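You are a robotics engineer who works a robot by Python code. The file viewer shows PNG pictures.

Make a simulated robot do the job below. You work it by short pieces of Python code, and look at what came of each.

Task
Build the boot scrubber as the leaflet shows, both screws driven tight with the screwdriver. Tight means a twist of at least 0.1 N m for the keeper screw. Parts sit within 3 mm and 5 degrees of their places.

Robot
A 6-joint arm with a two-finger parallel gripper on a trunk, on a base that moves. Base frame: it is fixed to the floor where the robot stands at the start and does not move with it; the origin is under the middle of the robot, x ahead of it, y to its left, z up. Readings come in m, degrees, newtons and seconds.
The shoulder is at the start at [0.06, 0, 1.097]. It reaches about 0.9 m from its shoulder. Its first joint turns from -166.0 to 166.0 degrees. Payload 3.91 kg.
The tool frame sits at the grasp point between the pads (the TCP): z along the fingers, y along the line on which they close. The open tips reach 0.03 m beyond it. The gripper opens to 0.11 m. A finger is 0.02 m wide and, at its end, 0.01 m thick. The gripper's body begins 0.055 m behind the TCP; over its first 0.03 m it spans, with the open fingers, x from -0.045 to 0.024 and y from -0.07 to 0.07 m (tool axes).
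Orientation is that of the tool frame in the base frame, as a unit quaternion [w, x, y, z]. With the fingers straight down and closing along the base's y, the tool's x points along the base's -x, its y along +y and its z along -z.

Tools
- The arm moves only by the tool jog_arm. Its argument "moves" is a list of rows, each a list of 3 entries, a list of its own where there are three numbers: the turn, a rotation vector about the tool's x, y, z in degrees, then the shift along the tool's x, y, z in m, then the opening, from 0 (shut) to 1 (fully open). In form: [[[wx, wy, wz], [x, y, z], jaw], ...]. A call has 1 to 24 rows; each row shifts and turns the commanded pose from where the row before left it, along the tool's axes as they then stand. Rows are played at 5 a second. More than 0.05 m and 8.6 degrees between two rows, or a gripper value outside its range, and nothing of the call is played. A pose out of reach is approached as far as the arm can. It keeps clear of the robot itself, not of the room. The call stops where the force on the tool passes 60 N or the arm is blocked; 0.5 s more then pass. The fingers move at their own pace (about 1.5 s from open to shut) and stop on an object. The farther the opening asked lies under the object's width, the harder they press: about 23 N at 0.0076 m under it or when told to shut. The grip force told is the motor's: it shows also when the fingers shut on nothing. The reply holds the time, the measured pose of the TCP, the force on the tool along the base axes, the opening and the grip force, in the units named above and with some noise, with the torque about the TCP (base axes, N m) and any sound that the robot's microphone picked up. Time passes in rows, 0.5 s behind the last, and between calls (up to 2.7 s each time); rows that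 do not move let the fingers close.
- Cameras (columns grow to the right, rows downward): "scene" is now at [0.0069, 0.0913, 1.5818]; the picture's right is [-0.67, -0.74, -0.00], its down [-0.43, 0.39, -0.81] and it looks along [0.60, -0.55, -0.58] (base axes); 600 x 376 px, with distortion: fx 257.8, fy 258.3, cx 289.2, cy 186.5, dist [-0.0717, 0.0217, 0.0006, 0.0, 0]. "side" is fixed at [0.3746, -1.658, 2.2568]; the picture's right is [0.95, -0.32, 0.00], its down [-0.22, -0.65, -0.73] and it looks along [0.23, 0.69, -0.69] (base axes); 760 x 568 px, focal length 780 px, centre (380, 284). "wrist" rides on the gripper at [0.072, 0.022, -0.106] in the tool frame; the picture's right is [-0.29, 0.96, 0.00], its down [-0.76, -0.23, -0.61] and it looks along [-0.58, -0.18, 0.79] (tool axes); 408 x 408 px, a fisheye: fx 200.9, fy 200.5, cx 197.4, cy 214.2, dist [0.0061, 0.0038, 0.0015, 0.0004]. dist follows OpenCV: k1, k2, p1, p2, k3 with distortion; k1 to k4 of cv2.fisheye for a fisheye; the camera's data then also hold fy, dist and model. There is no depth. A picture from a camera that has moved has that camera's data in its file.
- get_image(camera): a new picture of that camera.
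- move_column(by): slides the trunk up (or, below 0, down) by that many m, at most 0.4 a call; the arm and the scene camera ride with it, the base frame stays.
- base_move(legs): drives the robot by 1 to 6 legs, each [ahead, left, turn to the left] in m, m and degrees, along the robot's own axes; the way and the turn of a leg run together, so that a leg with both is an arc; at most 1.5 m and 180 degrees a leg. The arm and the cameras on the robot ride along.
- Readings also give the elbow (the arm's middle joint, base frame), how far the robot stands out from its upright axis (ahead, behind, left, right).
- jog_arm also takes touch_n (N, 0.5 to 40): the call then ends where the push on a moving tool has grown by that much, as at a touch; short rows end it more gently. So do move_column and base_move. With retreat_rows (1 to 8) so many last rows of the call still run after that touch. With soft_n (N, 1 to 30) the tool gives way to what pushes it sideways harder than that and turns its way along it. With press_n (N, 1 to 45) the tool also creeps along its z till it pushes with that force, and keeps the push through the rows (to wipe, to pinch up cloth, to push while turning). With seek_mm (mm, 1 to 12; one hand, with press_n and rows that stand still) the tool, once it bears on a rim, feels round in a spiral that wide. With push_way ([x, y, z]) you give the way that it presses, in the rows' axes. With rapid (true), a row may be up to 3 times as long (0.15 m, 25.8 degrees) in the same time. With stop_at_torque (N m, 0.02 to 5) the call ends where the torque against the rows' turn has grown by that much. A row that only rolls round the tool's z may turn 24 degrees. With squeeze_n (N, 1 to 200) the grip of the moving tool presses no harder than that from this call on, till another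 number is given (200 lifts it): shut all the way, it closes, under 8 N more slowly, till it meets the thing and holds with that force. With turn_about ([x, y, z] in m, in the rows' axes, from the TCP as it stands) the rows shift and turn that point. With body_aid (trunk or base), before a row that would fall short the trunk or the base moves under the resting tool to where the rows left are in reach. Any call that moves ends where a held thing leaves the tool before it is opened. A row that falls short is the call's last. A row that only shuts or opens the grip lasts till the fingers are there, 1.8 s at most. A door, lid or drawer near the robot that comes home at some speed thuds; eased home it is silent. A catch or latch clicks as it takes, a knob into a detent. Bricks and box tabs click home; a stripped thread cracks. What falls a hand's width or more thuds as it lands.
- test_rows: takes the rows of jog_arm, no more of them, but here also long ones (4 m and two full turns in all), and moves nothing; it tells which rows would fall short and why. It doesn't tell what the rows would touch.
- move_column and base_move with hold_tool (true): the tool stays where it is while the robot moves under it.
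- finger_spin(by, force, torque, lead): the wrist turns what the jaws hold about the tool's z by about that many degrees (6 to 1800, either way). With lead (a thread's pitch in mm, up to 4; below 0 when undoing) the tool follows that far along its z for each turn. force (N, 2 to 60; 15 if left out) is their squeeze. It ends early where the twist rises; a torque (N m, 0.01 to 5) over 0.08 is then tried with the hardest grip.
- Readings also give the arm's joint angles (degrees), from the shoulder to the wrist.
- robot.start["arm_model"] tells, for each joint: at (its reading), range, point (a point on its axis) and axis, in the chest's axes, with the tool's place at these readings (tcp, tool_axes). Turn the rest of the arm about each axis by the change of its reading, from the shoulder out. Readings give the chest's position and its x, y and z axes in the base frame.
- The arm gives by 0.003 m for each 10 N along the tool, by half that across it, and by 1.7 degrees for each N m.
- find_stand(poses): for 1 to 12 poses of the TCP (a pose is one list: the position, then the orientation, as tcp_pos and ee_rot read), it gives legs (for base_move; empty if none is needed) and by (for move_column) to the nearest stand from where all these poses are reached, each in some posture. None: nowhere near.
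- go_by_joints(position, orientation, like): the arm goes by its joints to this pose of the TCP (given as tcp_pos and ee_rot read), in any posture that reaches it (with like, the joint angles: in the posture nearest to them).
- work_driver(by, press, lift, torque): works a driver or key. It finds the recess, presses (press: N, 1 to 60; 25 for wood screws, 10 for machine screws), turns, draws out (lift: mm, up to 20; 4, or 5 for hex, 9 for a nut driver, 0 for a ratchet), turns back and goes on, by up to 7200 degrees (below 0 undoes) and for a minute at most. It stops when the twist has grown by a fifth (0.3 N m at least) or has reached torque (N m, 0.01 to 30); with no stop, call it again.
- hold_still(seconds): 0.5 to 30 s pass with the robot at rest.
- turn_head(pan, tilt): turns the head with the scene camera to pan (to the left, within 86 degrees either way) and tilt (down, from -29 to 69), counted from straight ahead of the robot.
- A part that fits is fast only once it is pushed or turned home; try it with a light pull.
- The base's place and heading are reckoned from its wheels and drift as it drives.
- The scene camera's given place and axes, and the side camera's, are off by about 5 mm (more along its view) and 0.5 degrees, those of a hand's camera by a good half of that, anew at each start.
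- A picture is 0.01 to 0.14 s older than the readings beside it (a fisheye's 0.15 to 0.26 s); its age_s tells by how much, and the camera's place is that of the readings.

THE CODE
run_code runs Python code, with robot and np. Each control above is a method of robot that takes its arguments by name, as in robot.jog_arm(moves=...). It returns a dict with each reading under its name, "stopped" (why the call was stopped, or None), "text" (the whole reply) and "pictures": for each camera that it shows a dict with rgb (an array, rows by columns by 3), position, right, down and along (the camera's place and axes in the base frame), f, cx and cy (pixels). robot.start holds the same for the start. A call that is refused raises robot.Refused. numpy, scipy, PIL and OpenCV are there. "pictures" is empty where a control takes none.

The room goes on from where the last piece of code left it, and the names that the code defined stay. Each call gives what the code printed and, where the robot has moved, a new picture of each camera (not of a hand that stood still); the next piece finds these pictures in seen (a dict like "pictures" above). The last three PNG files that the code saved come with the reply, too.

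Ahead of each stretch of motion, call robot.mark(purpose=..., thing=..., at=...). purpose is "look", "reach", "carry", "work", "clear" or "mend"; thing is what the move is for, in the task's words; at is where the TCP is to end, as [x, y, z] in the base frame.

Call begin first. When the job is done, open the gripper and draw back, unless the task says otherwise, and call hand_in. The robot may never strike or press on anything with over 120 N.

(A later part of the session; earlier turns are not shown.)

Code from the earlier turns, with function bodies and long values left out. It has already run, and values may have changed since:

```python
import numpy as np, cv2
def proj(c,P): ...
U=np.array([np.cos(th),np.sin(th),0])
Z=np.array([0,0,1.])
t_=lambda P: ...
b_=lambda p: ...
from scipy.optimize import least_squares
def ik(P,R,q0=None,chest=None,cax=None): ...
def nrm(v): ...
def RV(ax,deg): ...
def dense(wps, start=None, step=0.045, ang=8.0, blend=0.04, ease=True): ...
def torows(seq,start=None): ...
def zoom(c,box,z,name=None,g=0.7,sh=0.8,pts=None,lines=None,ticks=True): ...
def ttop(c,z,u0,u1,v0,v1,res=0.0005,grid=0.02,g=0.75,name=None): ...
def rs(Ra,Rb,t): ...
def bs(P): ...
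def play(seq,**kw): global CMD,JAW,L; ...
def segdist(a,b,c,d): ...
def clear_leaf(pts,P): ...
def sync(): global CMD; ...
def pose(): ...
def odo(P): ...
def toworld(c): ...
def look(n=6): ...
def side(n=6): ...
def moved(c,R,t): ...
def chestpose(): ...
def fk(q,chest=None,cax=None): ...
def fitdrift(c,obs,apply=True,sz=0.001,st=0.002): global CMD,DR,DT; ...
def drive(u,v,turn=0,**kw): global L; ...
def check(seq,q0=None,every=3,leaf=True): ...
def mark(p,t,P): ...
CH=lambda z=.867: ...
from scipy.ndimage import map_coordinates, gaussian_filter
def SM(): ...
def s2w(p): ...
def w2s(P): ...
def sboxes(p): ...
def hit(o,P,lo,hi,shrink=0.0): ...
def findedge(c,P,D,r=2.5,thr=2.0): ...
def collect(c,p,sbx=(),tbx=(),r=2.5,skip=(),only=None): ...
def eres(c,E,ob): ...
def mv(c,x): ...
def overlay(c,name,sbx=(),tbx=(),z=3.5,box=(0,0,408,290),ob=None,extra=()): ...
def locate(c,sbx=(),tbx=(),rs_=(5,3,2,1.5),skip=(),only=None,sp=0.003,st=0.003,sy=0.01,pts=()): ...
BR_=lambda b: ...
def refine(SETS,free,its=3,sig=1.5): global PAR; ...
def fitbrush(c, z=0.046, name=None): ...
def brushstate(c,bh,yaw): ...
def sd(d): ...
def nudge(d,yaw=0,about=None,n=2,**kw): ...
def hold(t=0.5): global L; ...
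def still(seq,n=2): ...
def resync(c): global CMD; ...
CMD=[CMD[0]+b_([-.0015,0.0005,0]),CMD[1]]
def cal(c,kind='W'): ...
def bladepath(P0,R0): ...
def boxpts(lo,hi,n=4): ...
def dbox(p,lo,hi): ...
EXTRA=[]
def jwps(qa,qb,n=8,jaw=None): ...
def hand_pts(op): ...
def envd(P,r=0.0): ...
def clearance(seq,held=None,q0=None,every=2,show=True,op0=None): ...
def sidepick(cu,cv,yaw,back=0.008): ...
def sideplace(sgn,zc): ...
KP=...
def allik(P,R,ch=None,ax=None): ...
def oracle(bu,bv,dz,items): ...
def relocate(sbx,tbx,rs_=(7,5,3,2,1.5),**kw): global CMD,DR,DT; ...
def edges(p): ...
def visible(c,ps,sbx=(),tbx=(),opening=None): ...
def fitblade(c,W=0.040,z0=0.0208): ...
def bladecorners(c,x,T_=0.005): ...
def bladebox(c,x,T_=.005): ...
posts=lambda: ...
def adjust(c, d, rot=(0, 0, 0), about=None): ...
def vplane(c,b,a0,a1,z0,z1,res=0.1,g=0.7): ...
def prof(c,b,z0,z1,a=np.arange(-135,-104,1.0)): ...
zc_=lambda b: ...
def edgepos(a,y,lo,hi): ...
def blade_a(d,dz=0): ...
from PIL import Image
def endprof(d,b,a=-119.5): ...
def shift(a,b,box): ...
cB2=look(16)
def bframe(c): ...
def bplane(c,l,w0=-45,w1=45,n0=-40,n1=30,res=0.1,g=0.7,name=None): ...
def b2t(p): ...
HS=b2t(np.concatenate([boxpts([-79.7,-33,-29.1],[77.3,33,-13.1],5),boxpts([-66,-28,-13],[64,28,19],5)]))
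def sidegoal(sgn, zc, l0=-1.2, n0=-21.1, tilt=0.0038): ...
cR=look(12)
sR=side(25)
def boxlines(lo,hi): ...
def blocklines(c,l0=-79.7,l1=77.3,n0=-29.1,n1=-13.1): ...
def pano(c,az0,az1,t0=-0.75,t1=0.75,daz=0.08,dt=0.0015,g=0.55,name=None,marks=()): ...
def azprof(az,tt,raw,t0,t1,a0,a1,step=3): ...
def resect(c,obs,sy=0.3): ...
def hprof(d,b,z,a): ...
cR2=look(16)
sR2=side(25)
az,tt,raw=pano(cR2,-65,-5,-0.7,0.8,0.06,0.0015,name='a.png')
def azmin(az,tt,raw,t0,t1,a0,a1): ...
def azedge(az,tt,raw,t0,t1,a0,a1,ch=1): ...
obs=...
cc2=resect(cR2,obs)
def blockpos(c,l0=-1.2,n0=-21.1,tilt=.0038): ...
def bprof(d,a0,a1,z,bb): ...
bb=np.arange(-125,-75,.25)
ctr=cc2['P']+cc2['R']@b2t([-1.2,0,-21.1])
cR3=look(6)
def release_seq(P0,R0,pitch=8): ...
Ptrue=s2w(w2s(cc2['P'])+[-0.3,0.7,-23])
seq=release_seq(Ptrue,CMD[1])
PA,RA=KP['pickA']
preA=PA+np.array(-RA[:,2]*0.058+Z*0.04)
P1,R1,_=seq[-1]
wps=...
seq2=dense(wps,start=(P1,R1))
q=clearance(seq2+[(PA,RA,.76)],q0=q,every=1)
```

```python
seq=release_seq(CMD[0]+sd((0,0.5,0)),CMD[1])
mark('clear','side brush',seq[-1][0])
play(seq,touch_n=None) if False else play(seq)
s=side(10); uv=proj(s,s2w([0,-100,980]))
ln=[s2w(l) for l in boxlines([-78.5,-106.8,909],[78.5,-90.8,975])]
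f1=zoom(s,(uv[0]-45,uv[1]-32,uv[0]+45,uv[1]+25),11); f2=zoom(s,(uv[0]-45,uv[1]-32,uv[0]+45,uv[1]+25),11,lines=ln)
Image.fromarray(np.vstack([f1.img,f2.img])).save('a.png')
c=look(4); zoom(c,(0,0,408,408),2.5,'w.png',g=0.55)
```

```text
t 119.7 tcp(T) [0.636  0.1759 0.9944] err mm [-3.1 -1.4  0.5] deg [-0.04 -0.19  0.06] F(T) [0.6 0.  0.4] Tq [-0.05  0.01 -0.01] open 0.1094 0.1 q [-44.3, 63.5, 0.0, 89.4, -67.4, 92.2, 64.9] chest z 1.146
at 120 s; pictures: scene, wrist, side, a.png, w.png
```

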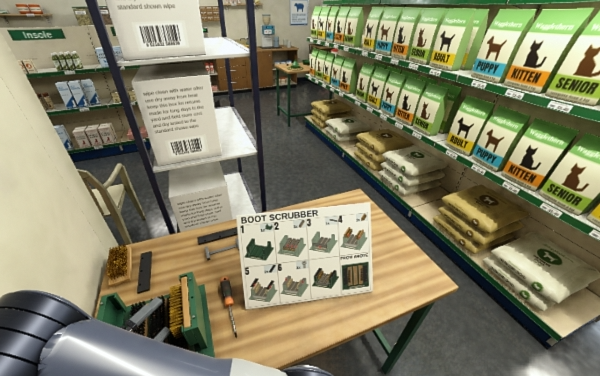

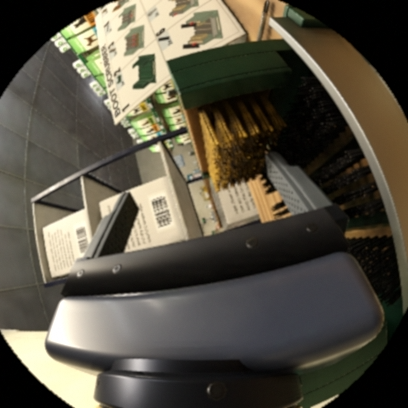

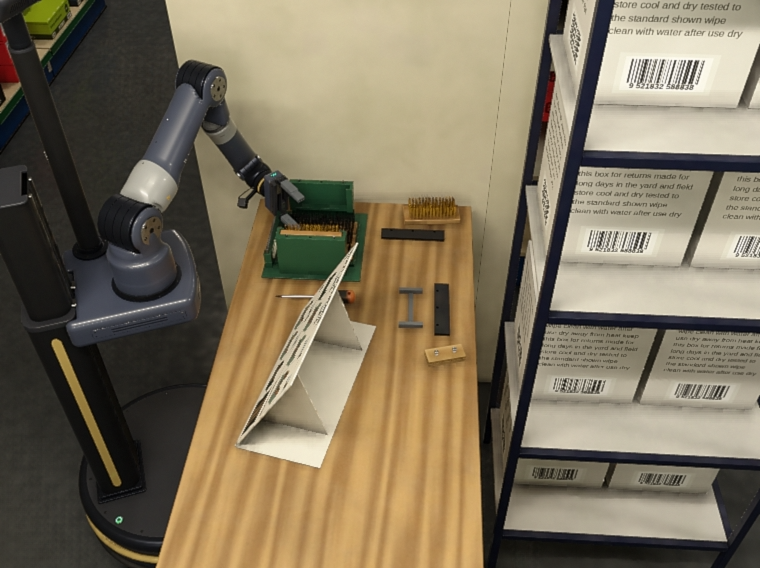

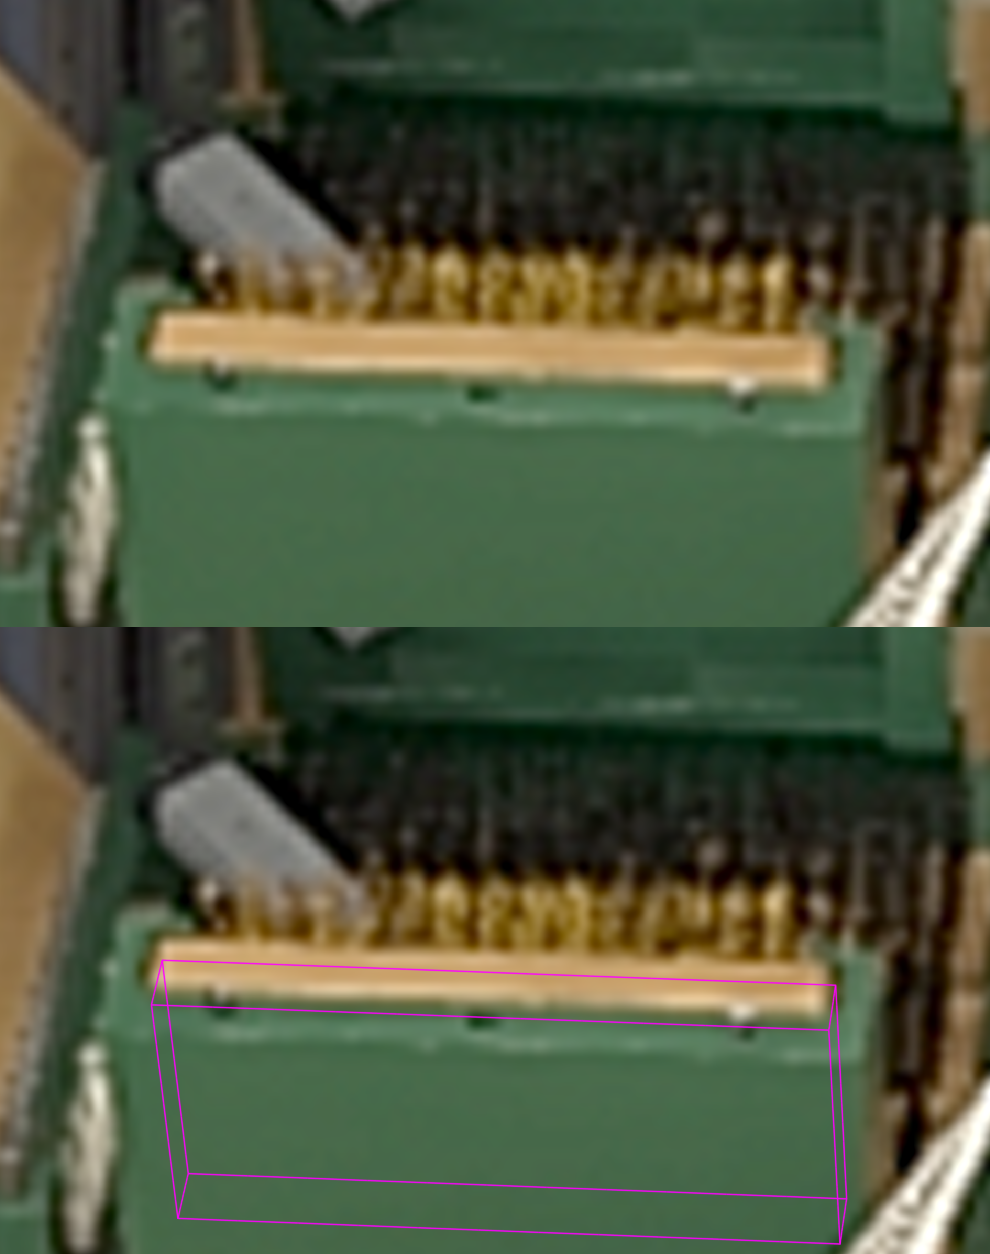

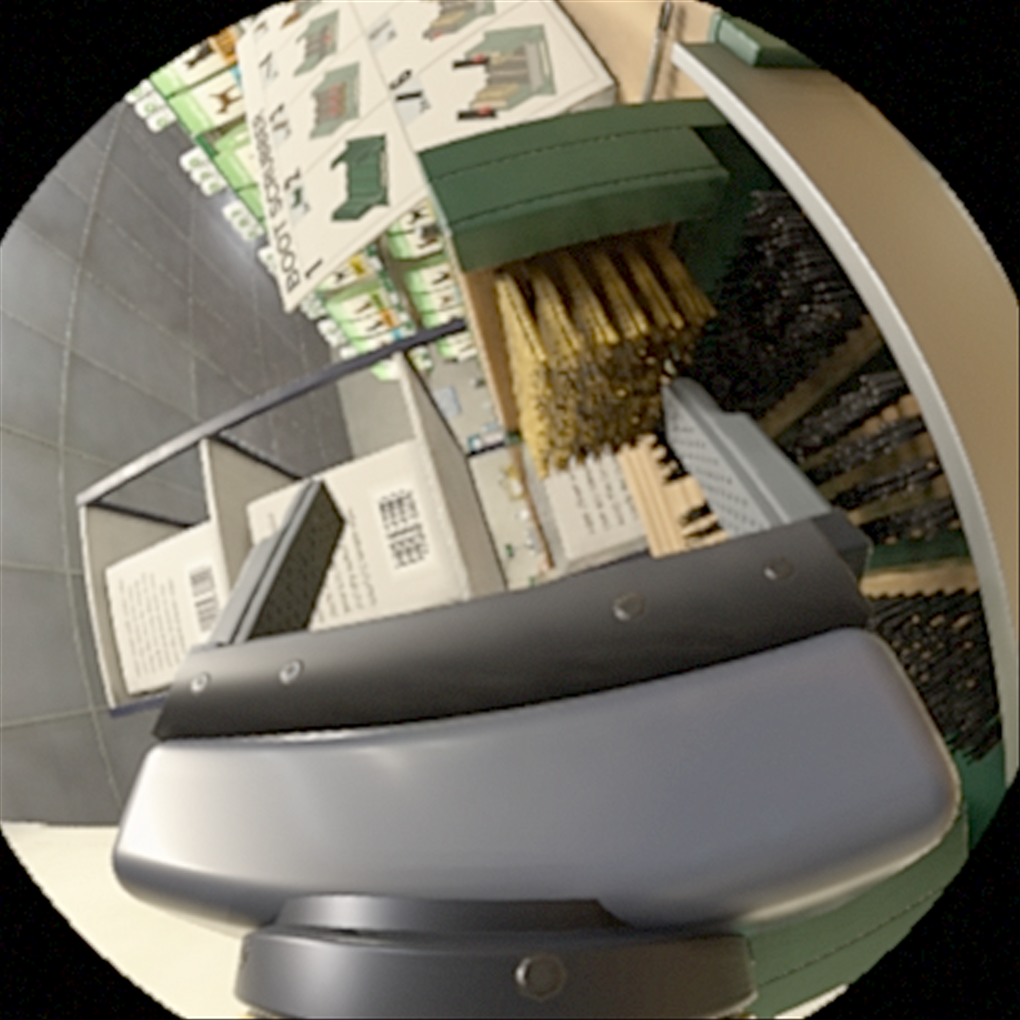

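```python
c=look(20)
zoom(c,(160,30,310,190),7,'a.png',g=0.45)
print(w2s(c['position']))
az,tt,raw=pano(c,-50,-5,-0.9,0.1,0.045,0.001,g=0.45,name='b.png')
```

```text
[-184.7042    1.5182  988.499 ]
at 120 s; pictures: a.png, b.png
```

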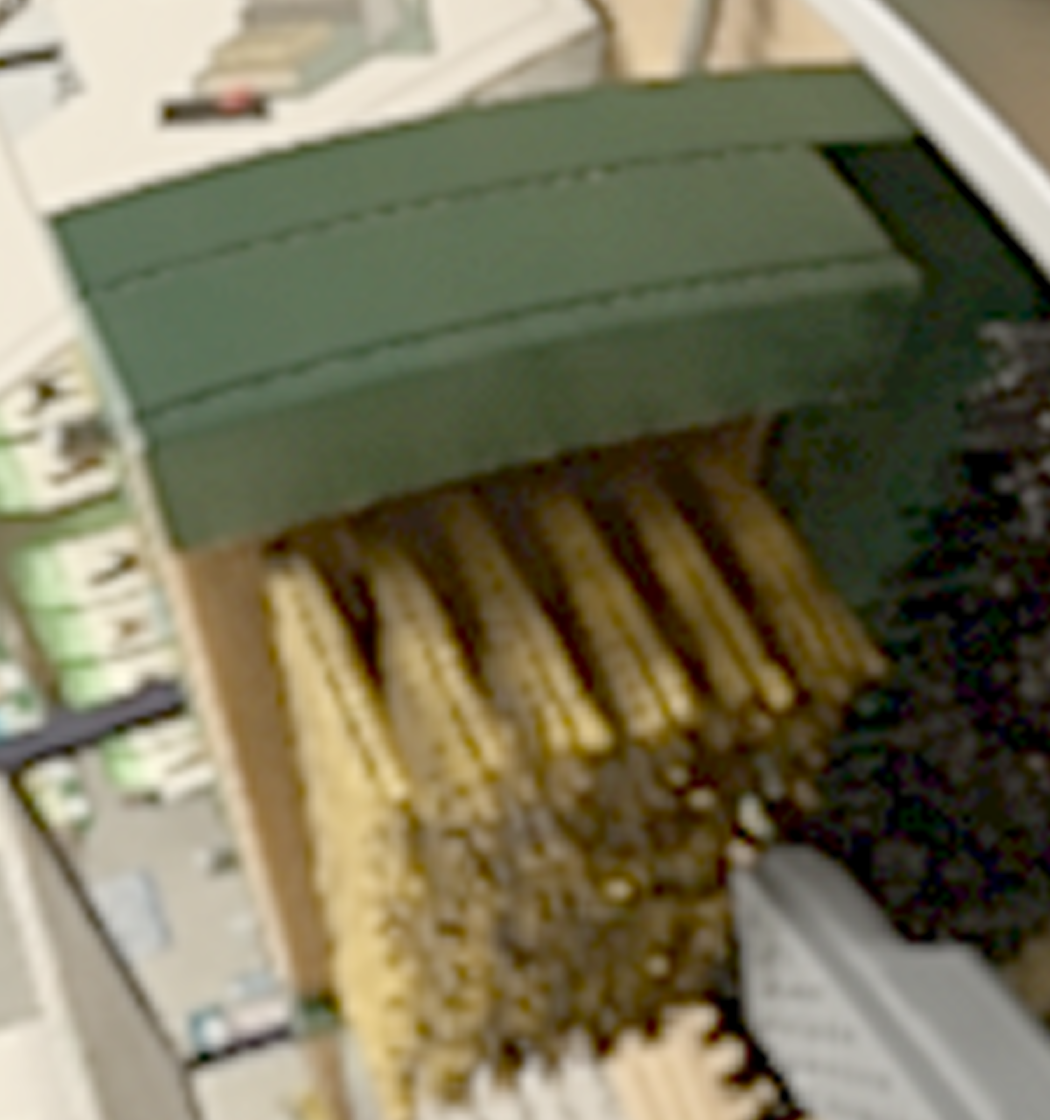

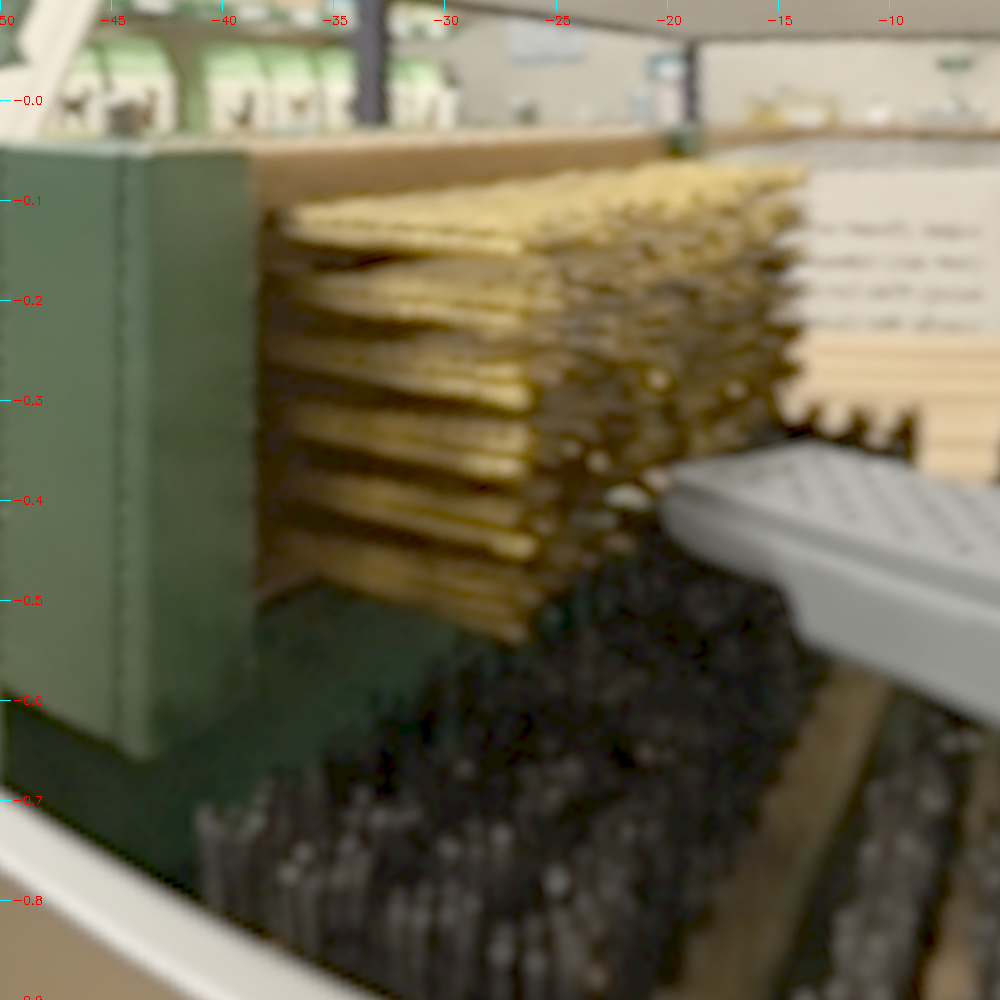

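```python
EXTRA[-1]=([-79,-107,914],[79,-58,982])
P1,R1=CMD
wps=[(P1-R1[:,2]*0.006+Z*0.06,R1,0.9,0.04),(b_([0.70,0.21,1.10]),rs(R1,RA,.35),0.85,0.08),(b_([0.87,0.31,1.06]),RA,0.8,0.06),(preA+Z*0.004,RA,0.8)]
seq=still(dense(wps),2)
q=clearance(seq,every=4)
print(robot.test_rows(moves=torows(seq))['text'])
mark('reach','side brush',PA)
play(seq)
cA=look(10); zoom(cA,(0,0,408,408),2.5,'w.png')
ttop(cA,0.869,0.90,1.10,0.28,0.40,0.0002,name='a.png')
```

```text
0 [0.638 0.179 1.017] [-44.  60.  90. -68.  93.  62.] e0 {'scr': 13}
4 [0.687 0.205 1.088] [-39.  46.  87. -65.  81.  61.] e0 {}
8 [0.775 0.254 1.082] [-30.  46.  76. -59.  59.  67.] e0 {}
12 [0.866 0.306 1.055] [-21.  53.  66. -51.  34.  74.] e0 {}
16 [0.937 0.334 0.988] [-18.  70.  45. -45.  35.  66.] e0 {'scr': 21}
17 [0.937 0.334 0.988] [-18.  70.  45. -45.  35.  66.] e0 {'scr': 21}
worst {'scr': 13, 'tab': 93, 'wall': 45, 'leaf': 229, 'chest': 166}
every row is in reach
t 123.5 tcp(T) [0.934  0.3321 0.99  ] err mm [-2.6 -2.1  1.8] deg [ 0.09 -0.13 -0.06] F(T) [-0.6  0.3 -0.1] Tq [0.02 0.03 0.  ] open 0.0883 0.1 q [-18.4, 68.8, 0.0, 46.6, -46.2, 34.1, 67.2] chest z 1.1459
   mean F(T) [0.26 0.07 0.23]
at 124 s; pictures: scene, wrist, side, w.png, a.png
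```

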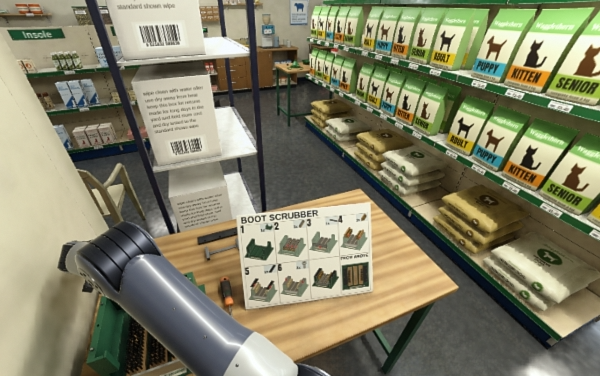

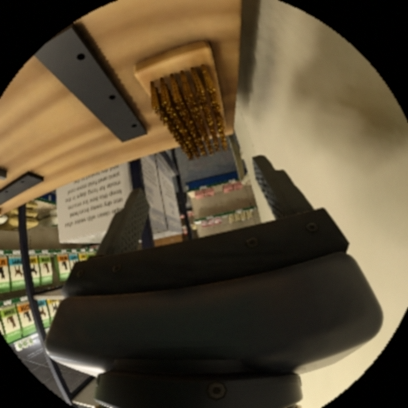

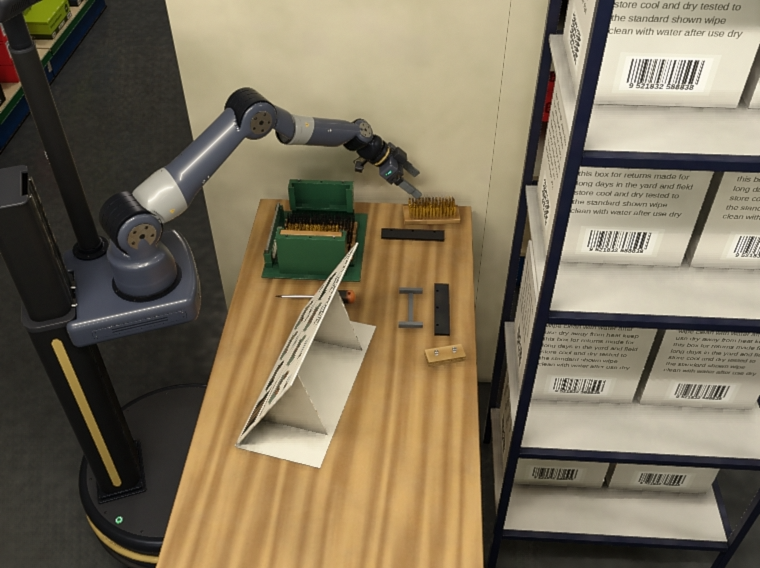

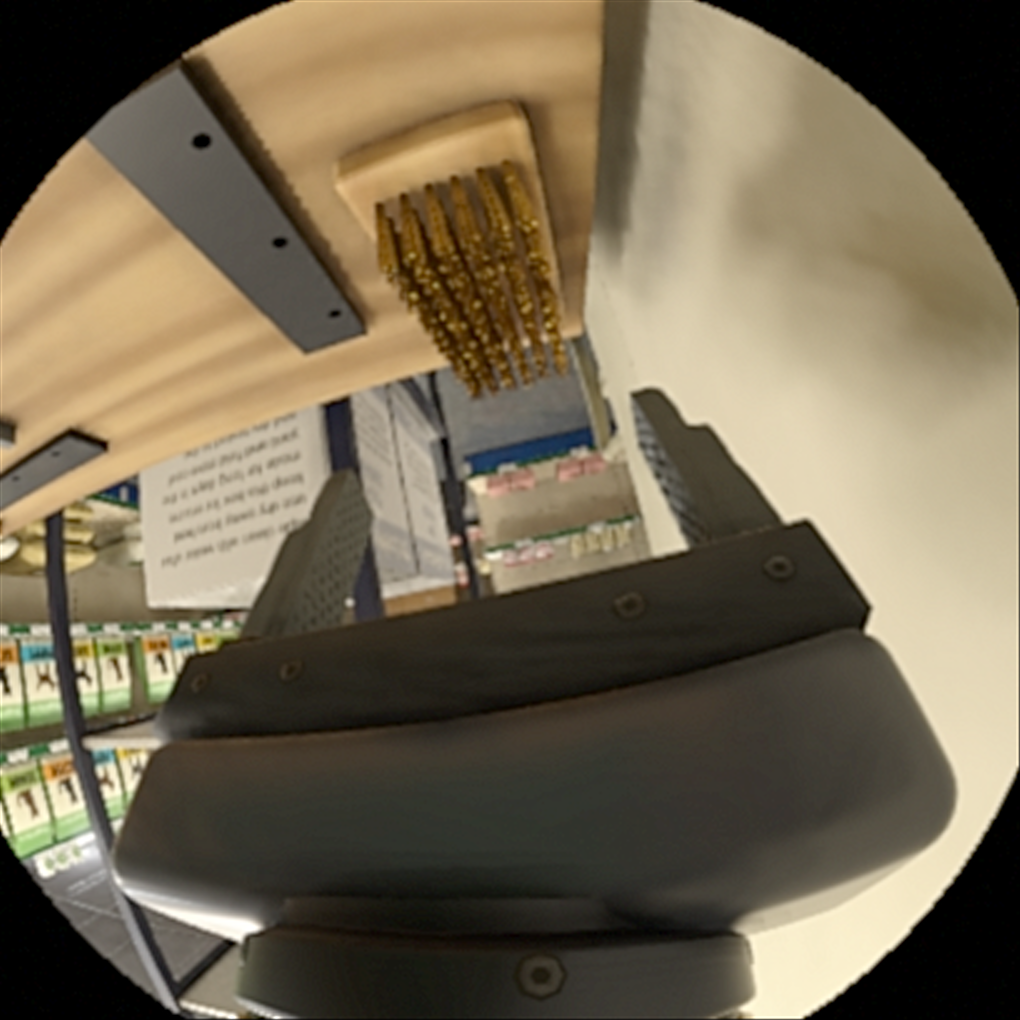

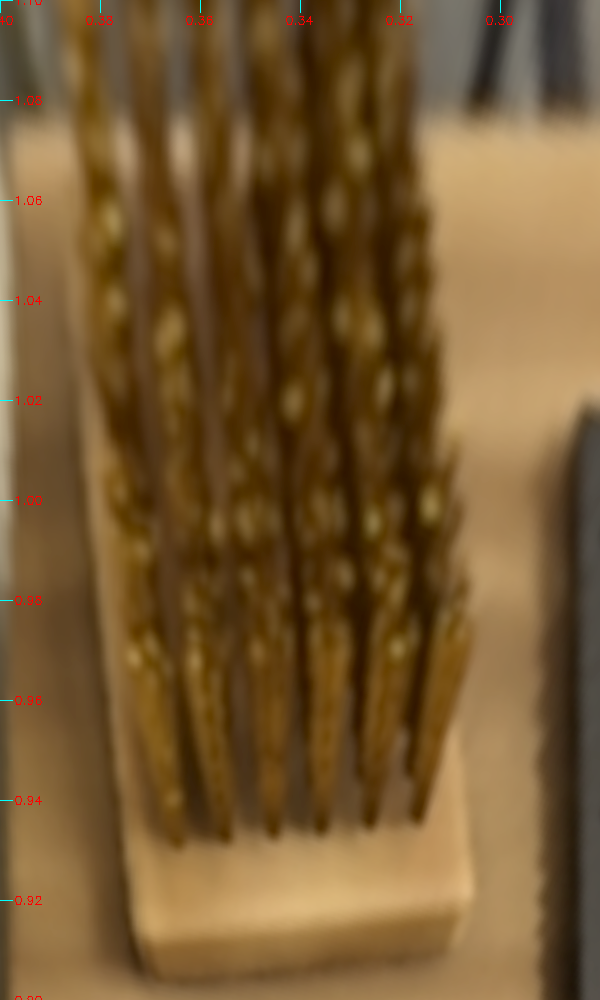

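```python
resync(cA)
PA,RA=sidepick(0.995,0.3467,5.7)
mark('reach','side brush',PA)
seq=dense([(PA-RA[:,2]*0.02+Z*0.012,RA,0.78,0.02),(PA,RA,0.74)],step=0.035)
q=clearance(seq,every=1)
tr=robot.test_rows(moves=torows(seq))['text']; print(tr)
if 'every row' in tr:
    play(seq+[(PA,RA,0.74),(PA,RA,0.0),(PA,RA,0.0),(PA,RA,0.0)])
    cA2=look(16); o,B=bframe(cA2); print(t_(o),t_(B[:,0]),t_(B[:,1]),t_(B[:,2]))
    Image.fromarray(np.vstack([bplane(cA2,-79.5,n1=5),bplane(cB2,-79.5,n1=5)])).save('a.png')
```

```text
0 [0.941 0.337 0.975] [-18.  72.  43. -45.  34.  66.] e0 {'scr': 11}
1 [0.953 0.341 0.945] [-18.  77.  38. -45.  34.  65.] e0 {'scr': 22, 'wall': 38}
2 [0.967 0.344 0.916] [-17.  82.  31. -43.  34.  63.] e0 {'scr': 35, 'tab': 34, 'wall': 35}
3 [0.974 0.345 0.903] [-17.  85.  27. -42.  35.  61.] e0 {'scr': 32, 'tab': 21, 'wall': 35}
worst {'scr': 11, 'tab': 21, 'wall': 35, 'leaf': 269, 'chest': 192}
every row is in reach
t 126.2 tcp(T) [0.9729 0.343  0.9015] err mm [-1.  -1.6 -1.7] deg [-0.13 -0.18  0.07] F(T) [ 0.2 -0.1 -0.2] Tq [-0.03  0.02  0.  ] open 0.0557 23.1 q [-16.9, 84.8, 0.0, 28.6, -43.3, 34.2, 62.4] chest z 1.1469
   mean F(T) [ 0.3   0.15 -0.16]
[0.9949 0.3469 0.8811] [ 0.9949  0.1011 -0.0004] [-0.1011  0.9949 -0.0037] [-0.      0.0037  1.    ]
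at 126 s; pictures: scene, wrist, side, a.png
```

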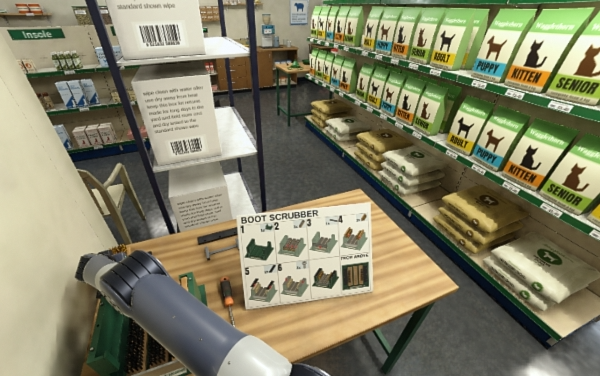

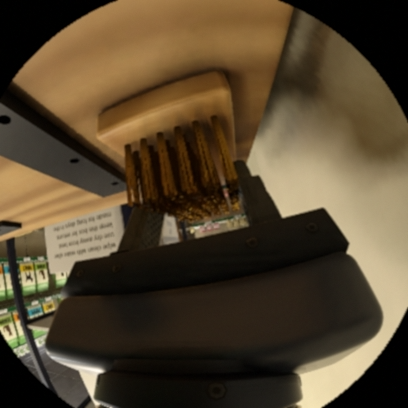

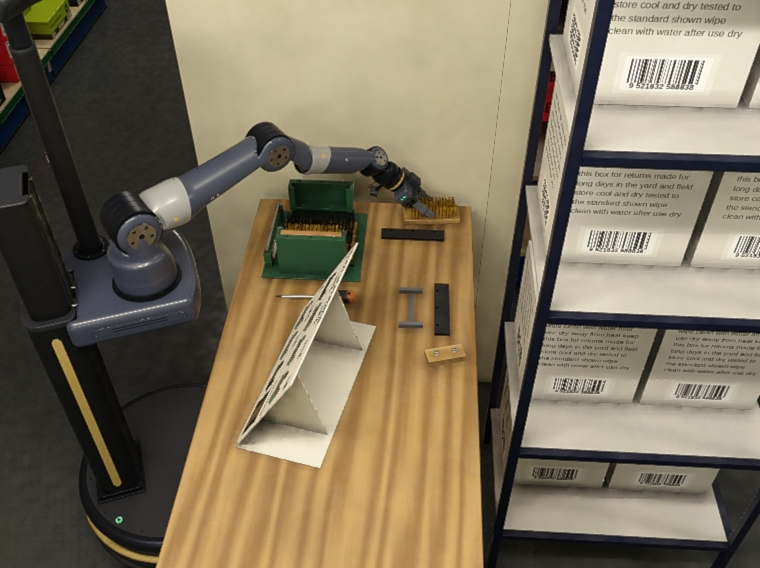

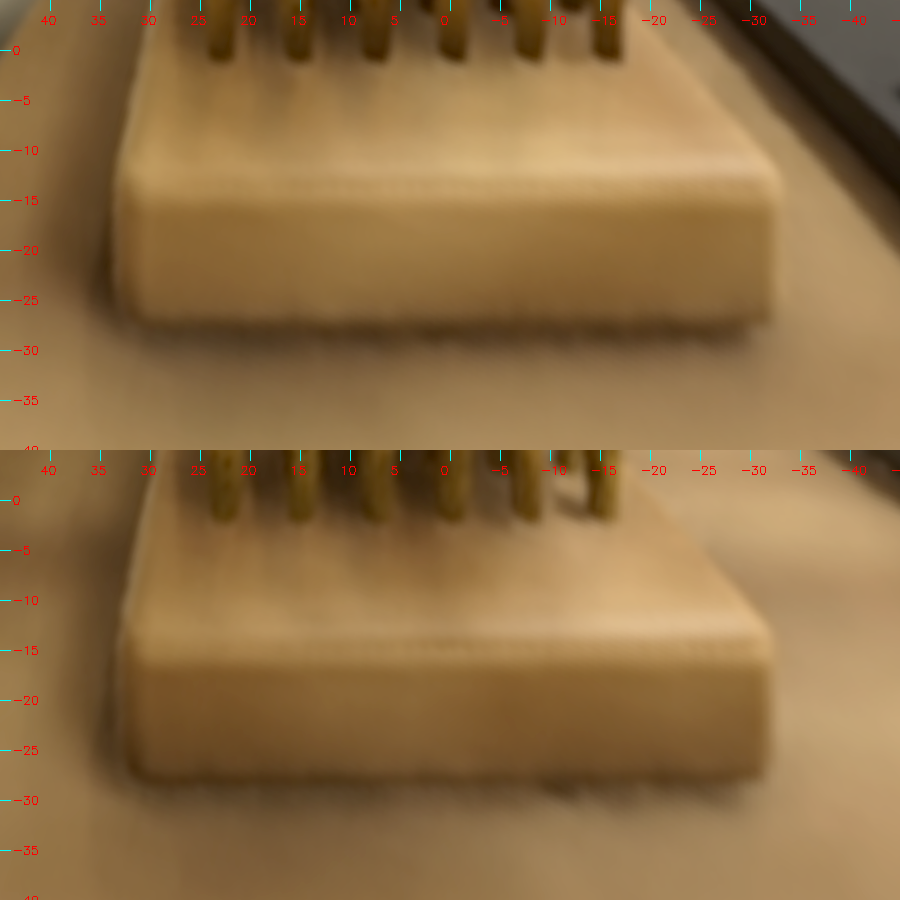

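```python
resync(cA2); P0,R0=CMD
PL,RL=sidegoal(1,1024,l0=-2.7,n0=-20.0,tilt=0.001)
print(t_(PL),allik(PL,RL))
q0,_=ik(P0,R0)
P1=P0+Z*0.10-U*0.02; R1=rs(R0,RL,0.12)
q1,e=ik(P1,R1,q0); print(q1.round(0),e)
q2,e=ik(PL+Z*0.04,RL,[-17,60,0,116,-7,-92,90]); print(q2.round(0),e)
wps=[(P0+Z*0.035,R0,0,0.015),(P1,R1,0,0.03)]+jwps(q1,q2,10,0)+[(PL,RL,0)]
seq=still(dense(wps,step=0.04,ang=7),2)
print(len(seq)); q=clearance(seq,HS,op0=0.056,every=1)
print(robot.test_rows(moves=torows(seq[:24]))['text'])
```

```text
[0.6746 0.2582 1.024 ] [array([-20.,  59., 117.,  -3., -86.,  90.])]
[-16.  70.   0.  43. -36.  28.  64.] 4.747872253648182e-13
[-20.  51.   0. 119.  -3. -80.  90.] 2.2110443467114255e-12
19
0 [0.974 0.345 0.923] [-17.  83.  28. -41.  36.  60.] e0 {'wall': 34, 'h_tab': 19}
1 [0.967 0.345 0.96 ] [-17.  77.  35. -39.  33.  61.] e0 {'scr': 35, 'wall': 39}
2 [0.954 0.346 0.995] [-16.  71.  42. -37.  28.  64.] e0 {'scr': 35}
3 [0.936 0.356 0.992] [-16.  68.  48. -34.  21.  66.] e0 {'scr': 29, 'h_wall': 36}
4 [0.914 0.366 0.984] [-17.  67.  54. -32.  12.  68.] e0 {'scr': 24, 'wall': 36, 'h_wall': 20}
5 [0.891 0.373 0.978] [-17.  65.  60. -30.   4.  70.] e0 {'scr': 23, 'wall': 28, 'h_wall': 7}
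6 [0.868 0.377 0.975] [-17.  64.  66. -26.  -4.  72.] e0 {'scr': 21, 'wall': 23, 'h_wall': 0}
7 [0.845 0.378 0.975] [-18.  62.  72. -24. -12.  73.] e0 {'scr': 4, 'wall': 23, 'h_scr': 35, 'h_wall': -3}
8 [0.821 0.375 0.978] [-18.  61.  77. -21. -21.  75.] e0 {'scr': -4, 'wall': 27, 'h_scr': 25, 'h_wall': -1}
9 [0.798 0.368 0.984] [-18.  60.  83. -18. -29.  78.] e0 {'scr': -3, 'wall': 35, 'h_scr': 22, 'h_wall': 5}
10 [0.776 0.358 0.992] [-19.  58.  90. -16. -38.  80.] e0 {'scr': -7, 'h_scr': 15, 'h_wall': 17}
11 [0.754 0.343 1.003] [-19.  57.  96. -13. -47.  82.] e0 {'scr': -2, 'h_scr': 4, 'h_wall': 35}
12 [0.731 0.324 1.017] [-19.  55. 102. -10. -56.  84.] e0 {'scr': -2, 'h_scr': 6}
13 [0.709 0.3   1.034] [-20.  53. 109.  -7. -66.  87.] e0 {'scr': 6, 'h_scr': 15}
14 [0.688 0.275 1.052] [-20.  52. 116.  -4. -75.  89.] e0 {'scr': 31, 'h_scr': 34}
15 [0.675 0.258 1.041] [-20.  55. 118.  -3. -84.  90.] e0 {'scr': 22, 'h_scr': 26}
16 [0.675 0.258 1.024] [-20.  59. 117.  -3. -86.  90.] e0 {'scr': 21, 'h_scr': 9}
17 [0.675 0.258 1.024] [-20.  59. 117.  -3. -86.  90.] e0 {'scr': 21, 'h_scr': 9}
18 [0.675 0.258 1.024] [-20.  59. 117.  -3. -86.  90.] e0 {'scr': 21, 'h_scr': 9}
worst {'scr': -7, 'tab': 41, 'wall': 23, 'leaf': 227, 'chest': 112, 'h_scr': 4, 'h_tab': 19, 'h_wall': -3, 'h_leaf': 326, 'h_chest': 317}
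every row is in reach
at 126 s; pictures: scene, wrist, side
```

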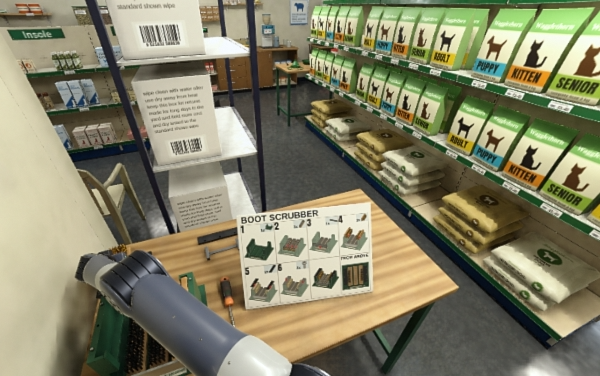

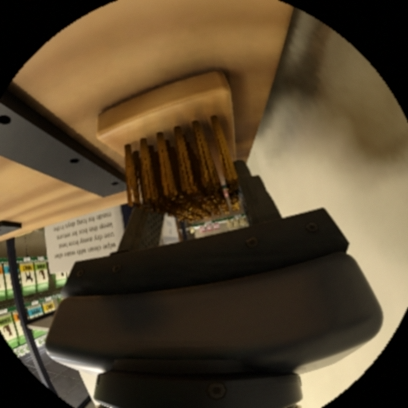

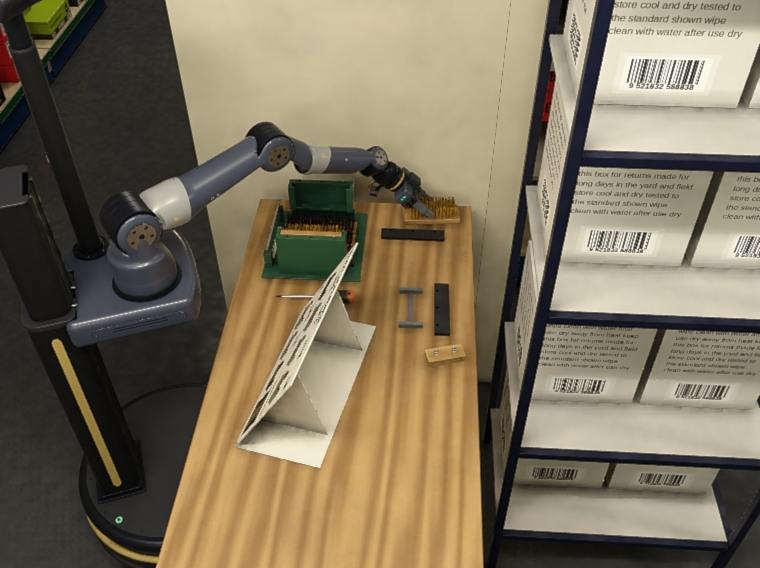

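```python
def hybrid(path,qa,qb,jaw=None,shape=lambda t:t):
    out=[]; q=np.array(qa,float)
    d=np.r_[0,np.cumsum(np.linalg.norm(np.diff(path,axis=0),axis=1))]; d/=d[-1]
    for p,t in zip(path[1:],d[1:]):
        q[4:]=(np.array(qa)+(np.array(qb)-np.array(qa))*shape(t))[4:]
        def f(x): qq=q.copy(); qq[[0,1,3]]=x; return (fk(qq)[0]-p)*1e3
        q[[0,1,3]]=least_squares(f,q[[0,1,3]]).x
        out.append((p,fk(q)[1],jaw,0.02))
    return out
def bez(pts,n):
    pts=[np.array(p) for p in pts]; out=[]
    for t in np.linspace(0,1,n):
        a=pts
        while len(a)>1: a=[a[i]*(1-t)+a[i+1]*t for i in range(len(a)-1)]
        out.append(a[0])
    return np.array(out)
P1=P0+Z*0.04; q1,_=ik(P1,R0,q0)
P2=PL+Z*0.03; q2,_=ik(P2,RL,q2)
path=bez([P1,b_([0.95,0.32,1.12]),b_([0.74,0.25,1.14]),P2],16)
wps=[(P1,R0,0,0.015)]+hybrid(path,q1,q2,0)+[(PL,RL,0)]
seq=still(dense(wps,step=0.04,ang=7),2)
print(len(seq)); q=clearance(seq,HS,op0=0.056,every=1)
print(robot.test_rows(moves=torows(seq[:24]))['text'])
```

```text
19
0 [0.974 0.345 0.923] [-17.  83.  28. -41.  36.  60.] e0 {'wall': 34, 'h_tab': 19}
1 [0.971 0.343 0.954] [-16.  78.  34. -39.  33.  60.] e0 {'scr': 39}
2 [0.965 0.339 0.979] [-15.  73.  41. -37.  26.  62.] e0 {'scr': 34}
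3 [0.956 0.333 1.001] [-14.  68.  49. -35.  18.  64.] e0 {'scr': 38}
4 [0.945 0.328 1.022] [-13.  63.  56. -32.  11.  66.] e0 {}
5 [0.93  0.321 1.042] [-12.  59.  62. -31.   4.  68.] e0 {}
6 [0.913 0.314 1.059] [-11.  55.  69. -26.  -3.  68.] e0 {}
7 [0.893 0.307 1.073] [-11.  52.  76. -25. -11.  71.] e0 {}
8 [0.871 0.299 1.085] [-10.  49.  82. -23. -18.  73.] e0 {}
9 [0.847 0.291 1.095] [-10.  46.  89. -20. -26.  75.] e0 {}
10 [0.82  0.283 1.101] [-11.  44.  95. -17. -35.  78.] e0 {}
11 [0.791 0.275 1.103] [-12.  43. 102. -15. -43.  80.] e0 {}
12 [0.76  0.268 1.1  ] [-13.  42. 108. -12. -53.  83.] e0 {}
13 [0.725 0.261 1.091] [-15.  44. 114.  -8. -63.  85.] e0 {}
14 [0.693 0.258 1.072] [-18.  48. 118.  -5. -74.  88.] e0 {'scr': 27}
15 [0.675 0.258 1.041] [-20.  55. 118.  -3. -84.  90.] e0 {'scr': 22, 'h_scr': 25}
16 [0.675 0.258 1.024] [-20.  59. 117.  -3. -86.  90.] e0 {'scr': 21, 'h_scr': 9}
17 [0.675 0.258 1.024] [-20.  59. 117.  -3. -86.  90.] e0 {'scr': 21, 'h_scr': 9}
18 [0.675 0.258 1.024] [-20.  59. 117.  -3. -86.  90.] e0 {'scr': 21, 'h_scr': 9}
worst {'scr': 21, 'tab': 41, 'wall': 34, 'leaf': 224, 'chest': 112, 'h_scr': 9, 'h_tab': 19, 'h_wall': 59, 'h_leaf': 326, 'h_chest': 317}
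every row is in reach
at 126 s; pictures: scene, wrist, side
```

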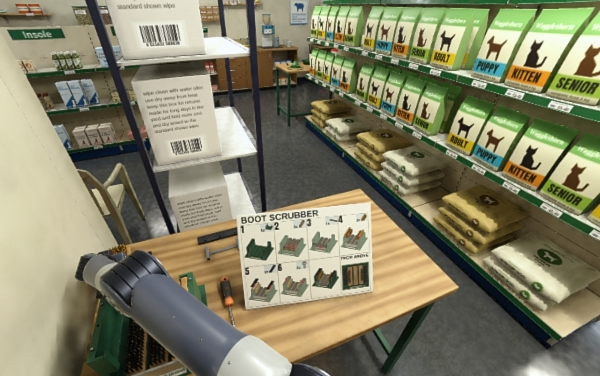

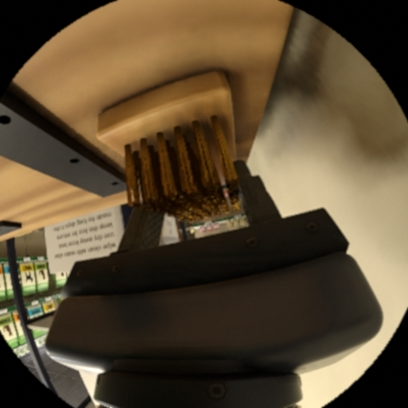

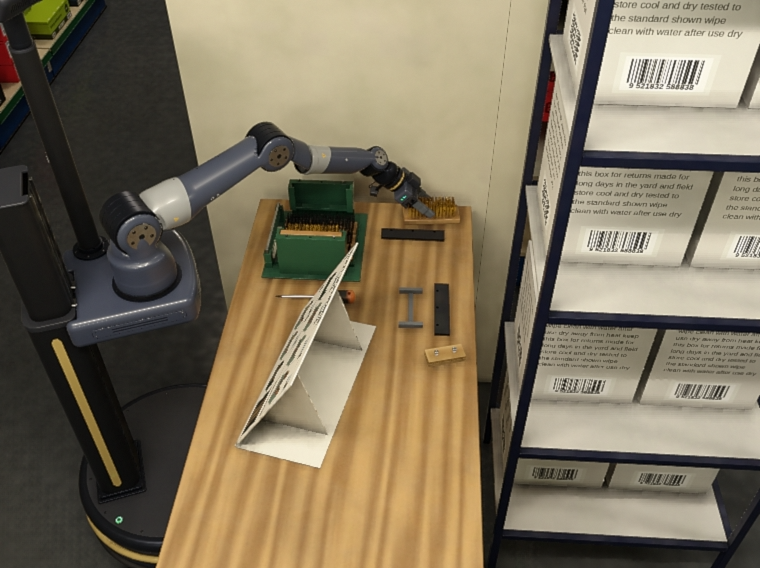

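```python
mark('carry','side brush',sidegoal(1,990)[0])
play(seq)
cL=look(16); zoom(cL,(0,0,408,408),2.5,'w.png')
print(w2s(cL['position']))
az,tt,raw=pano(cL,5,65,-0.9,0.6,0.06,0.0015,name='a.png')
sL=side(25); uv=proj(sL,s2w([0,100,1000])); f1=zoom(sL,(uv[0]-45,uv[1]-32,uv[0]+45,uv[1]+25),11,'b.png')
```

```text
t 130.9 tcp(T) [0.6744 0.2564 1.0214] err mm [-0.2 -1.8 -2.6] deg [ 0.08 -0.02 -0.2 ] F(T) [-0.4 -1.4 -2. ] Tq [-0.03  0.03  0.02] open 0.0556 23.0 q [-20.5, 59.2, 0.0, 117.1, -2.2, -86.4, 90.3] chest z 1.1476
   mean F(T) [ 0.12  0.12 -1.76]
[-144.1443   30.1989 1045.0236]
at 131 s; pictures: scene, wrist, side, w.png, a.png, b.png
```

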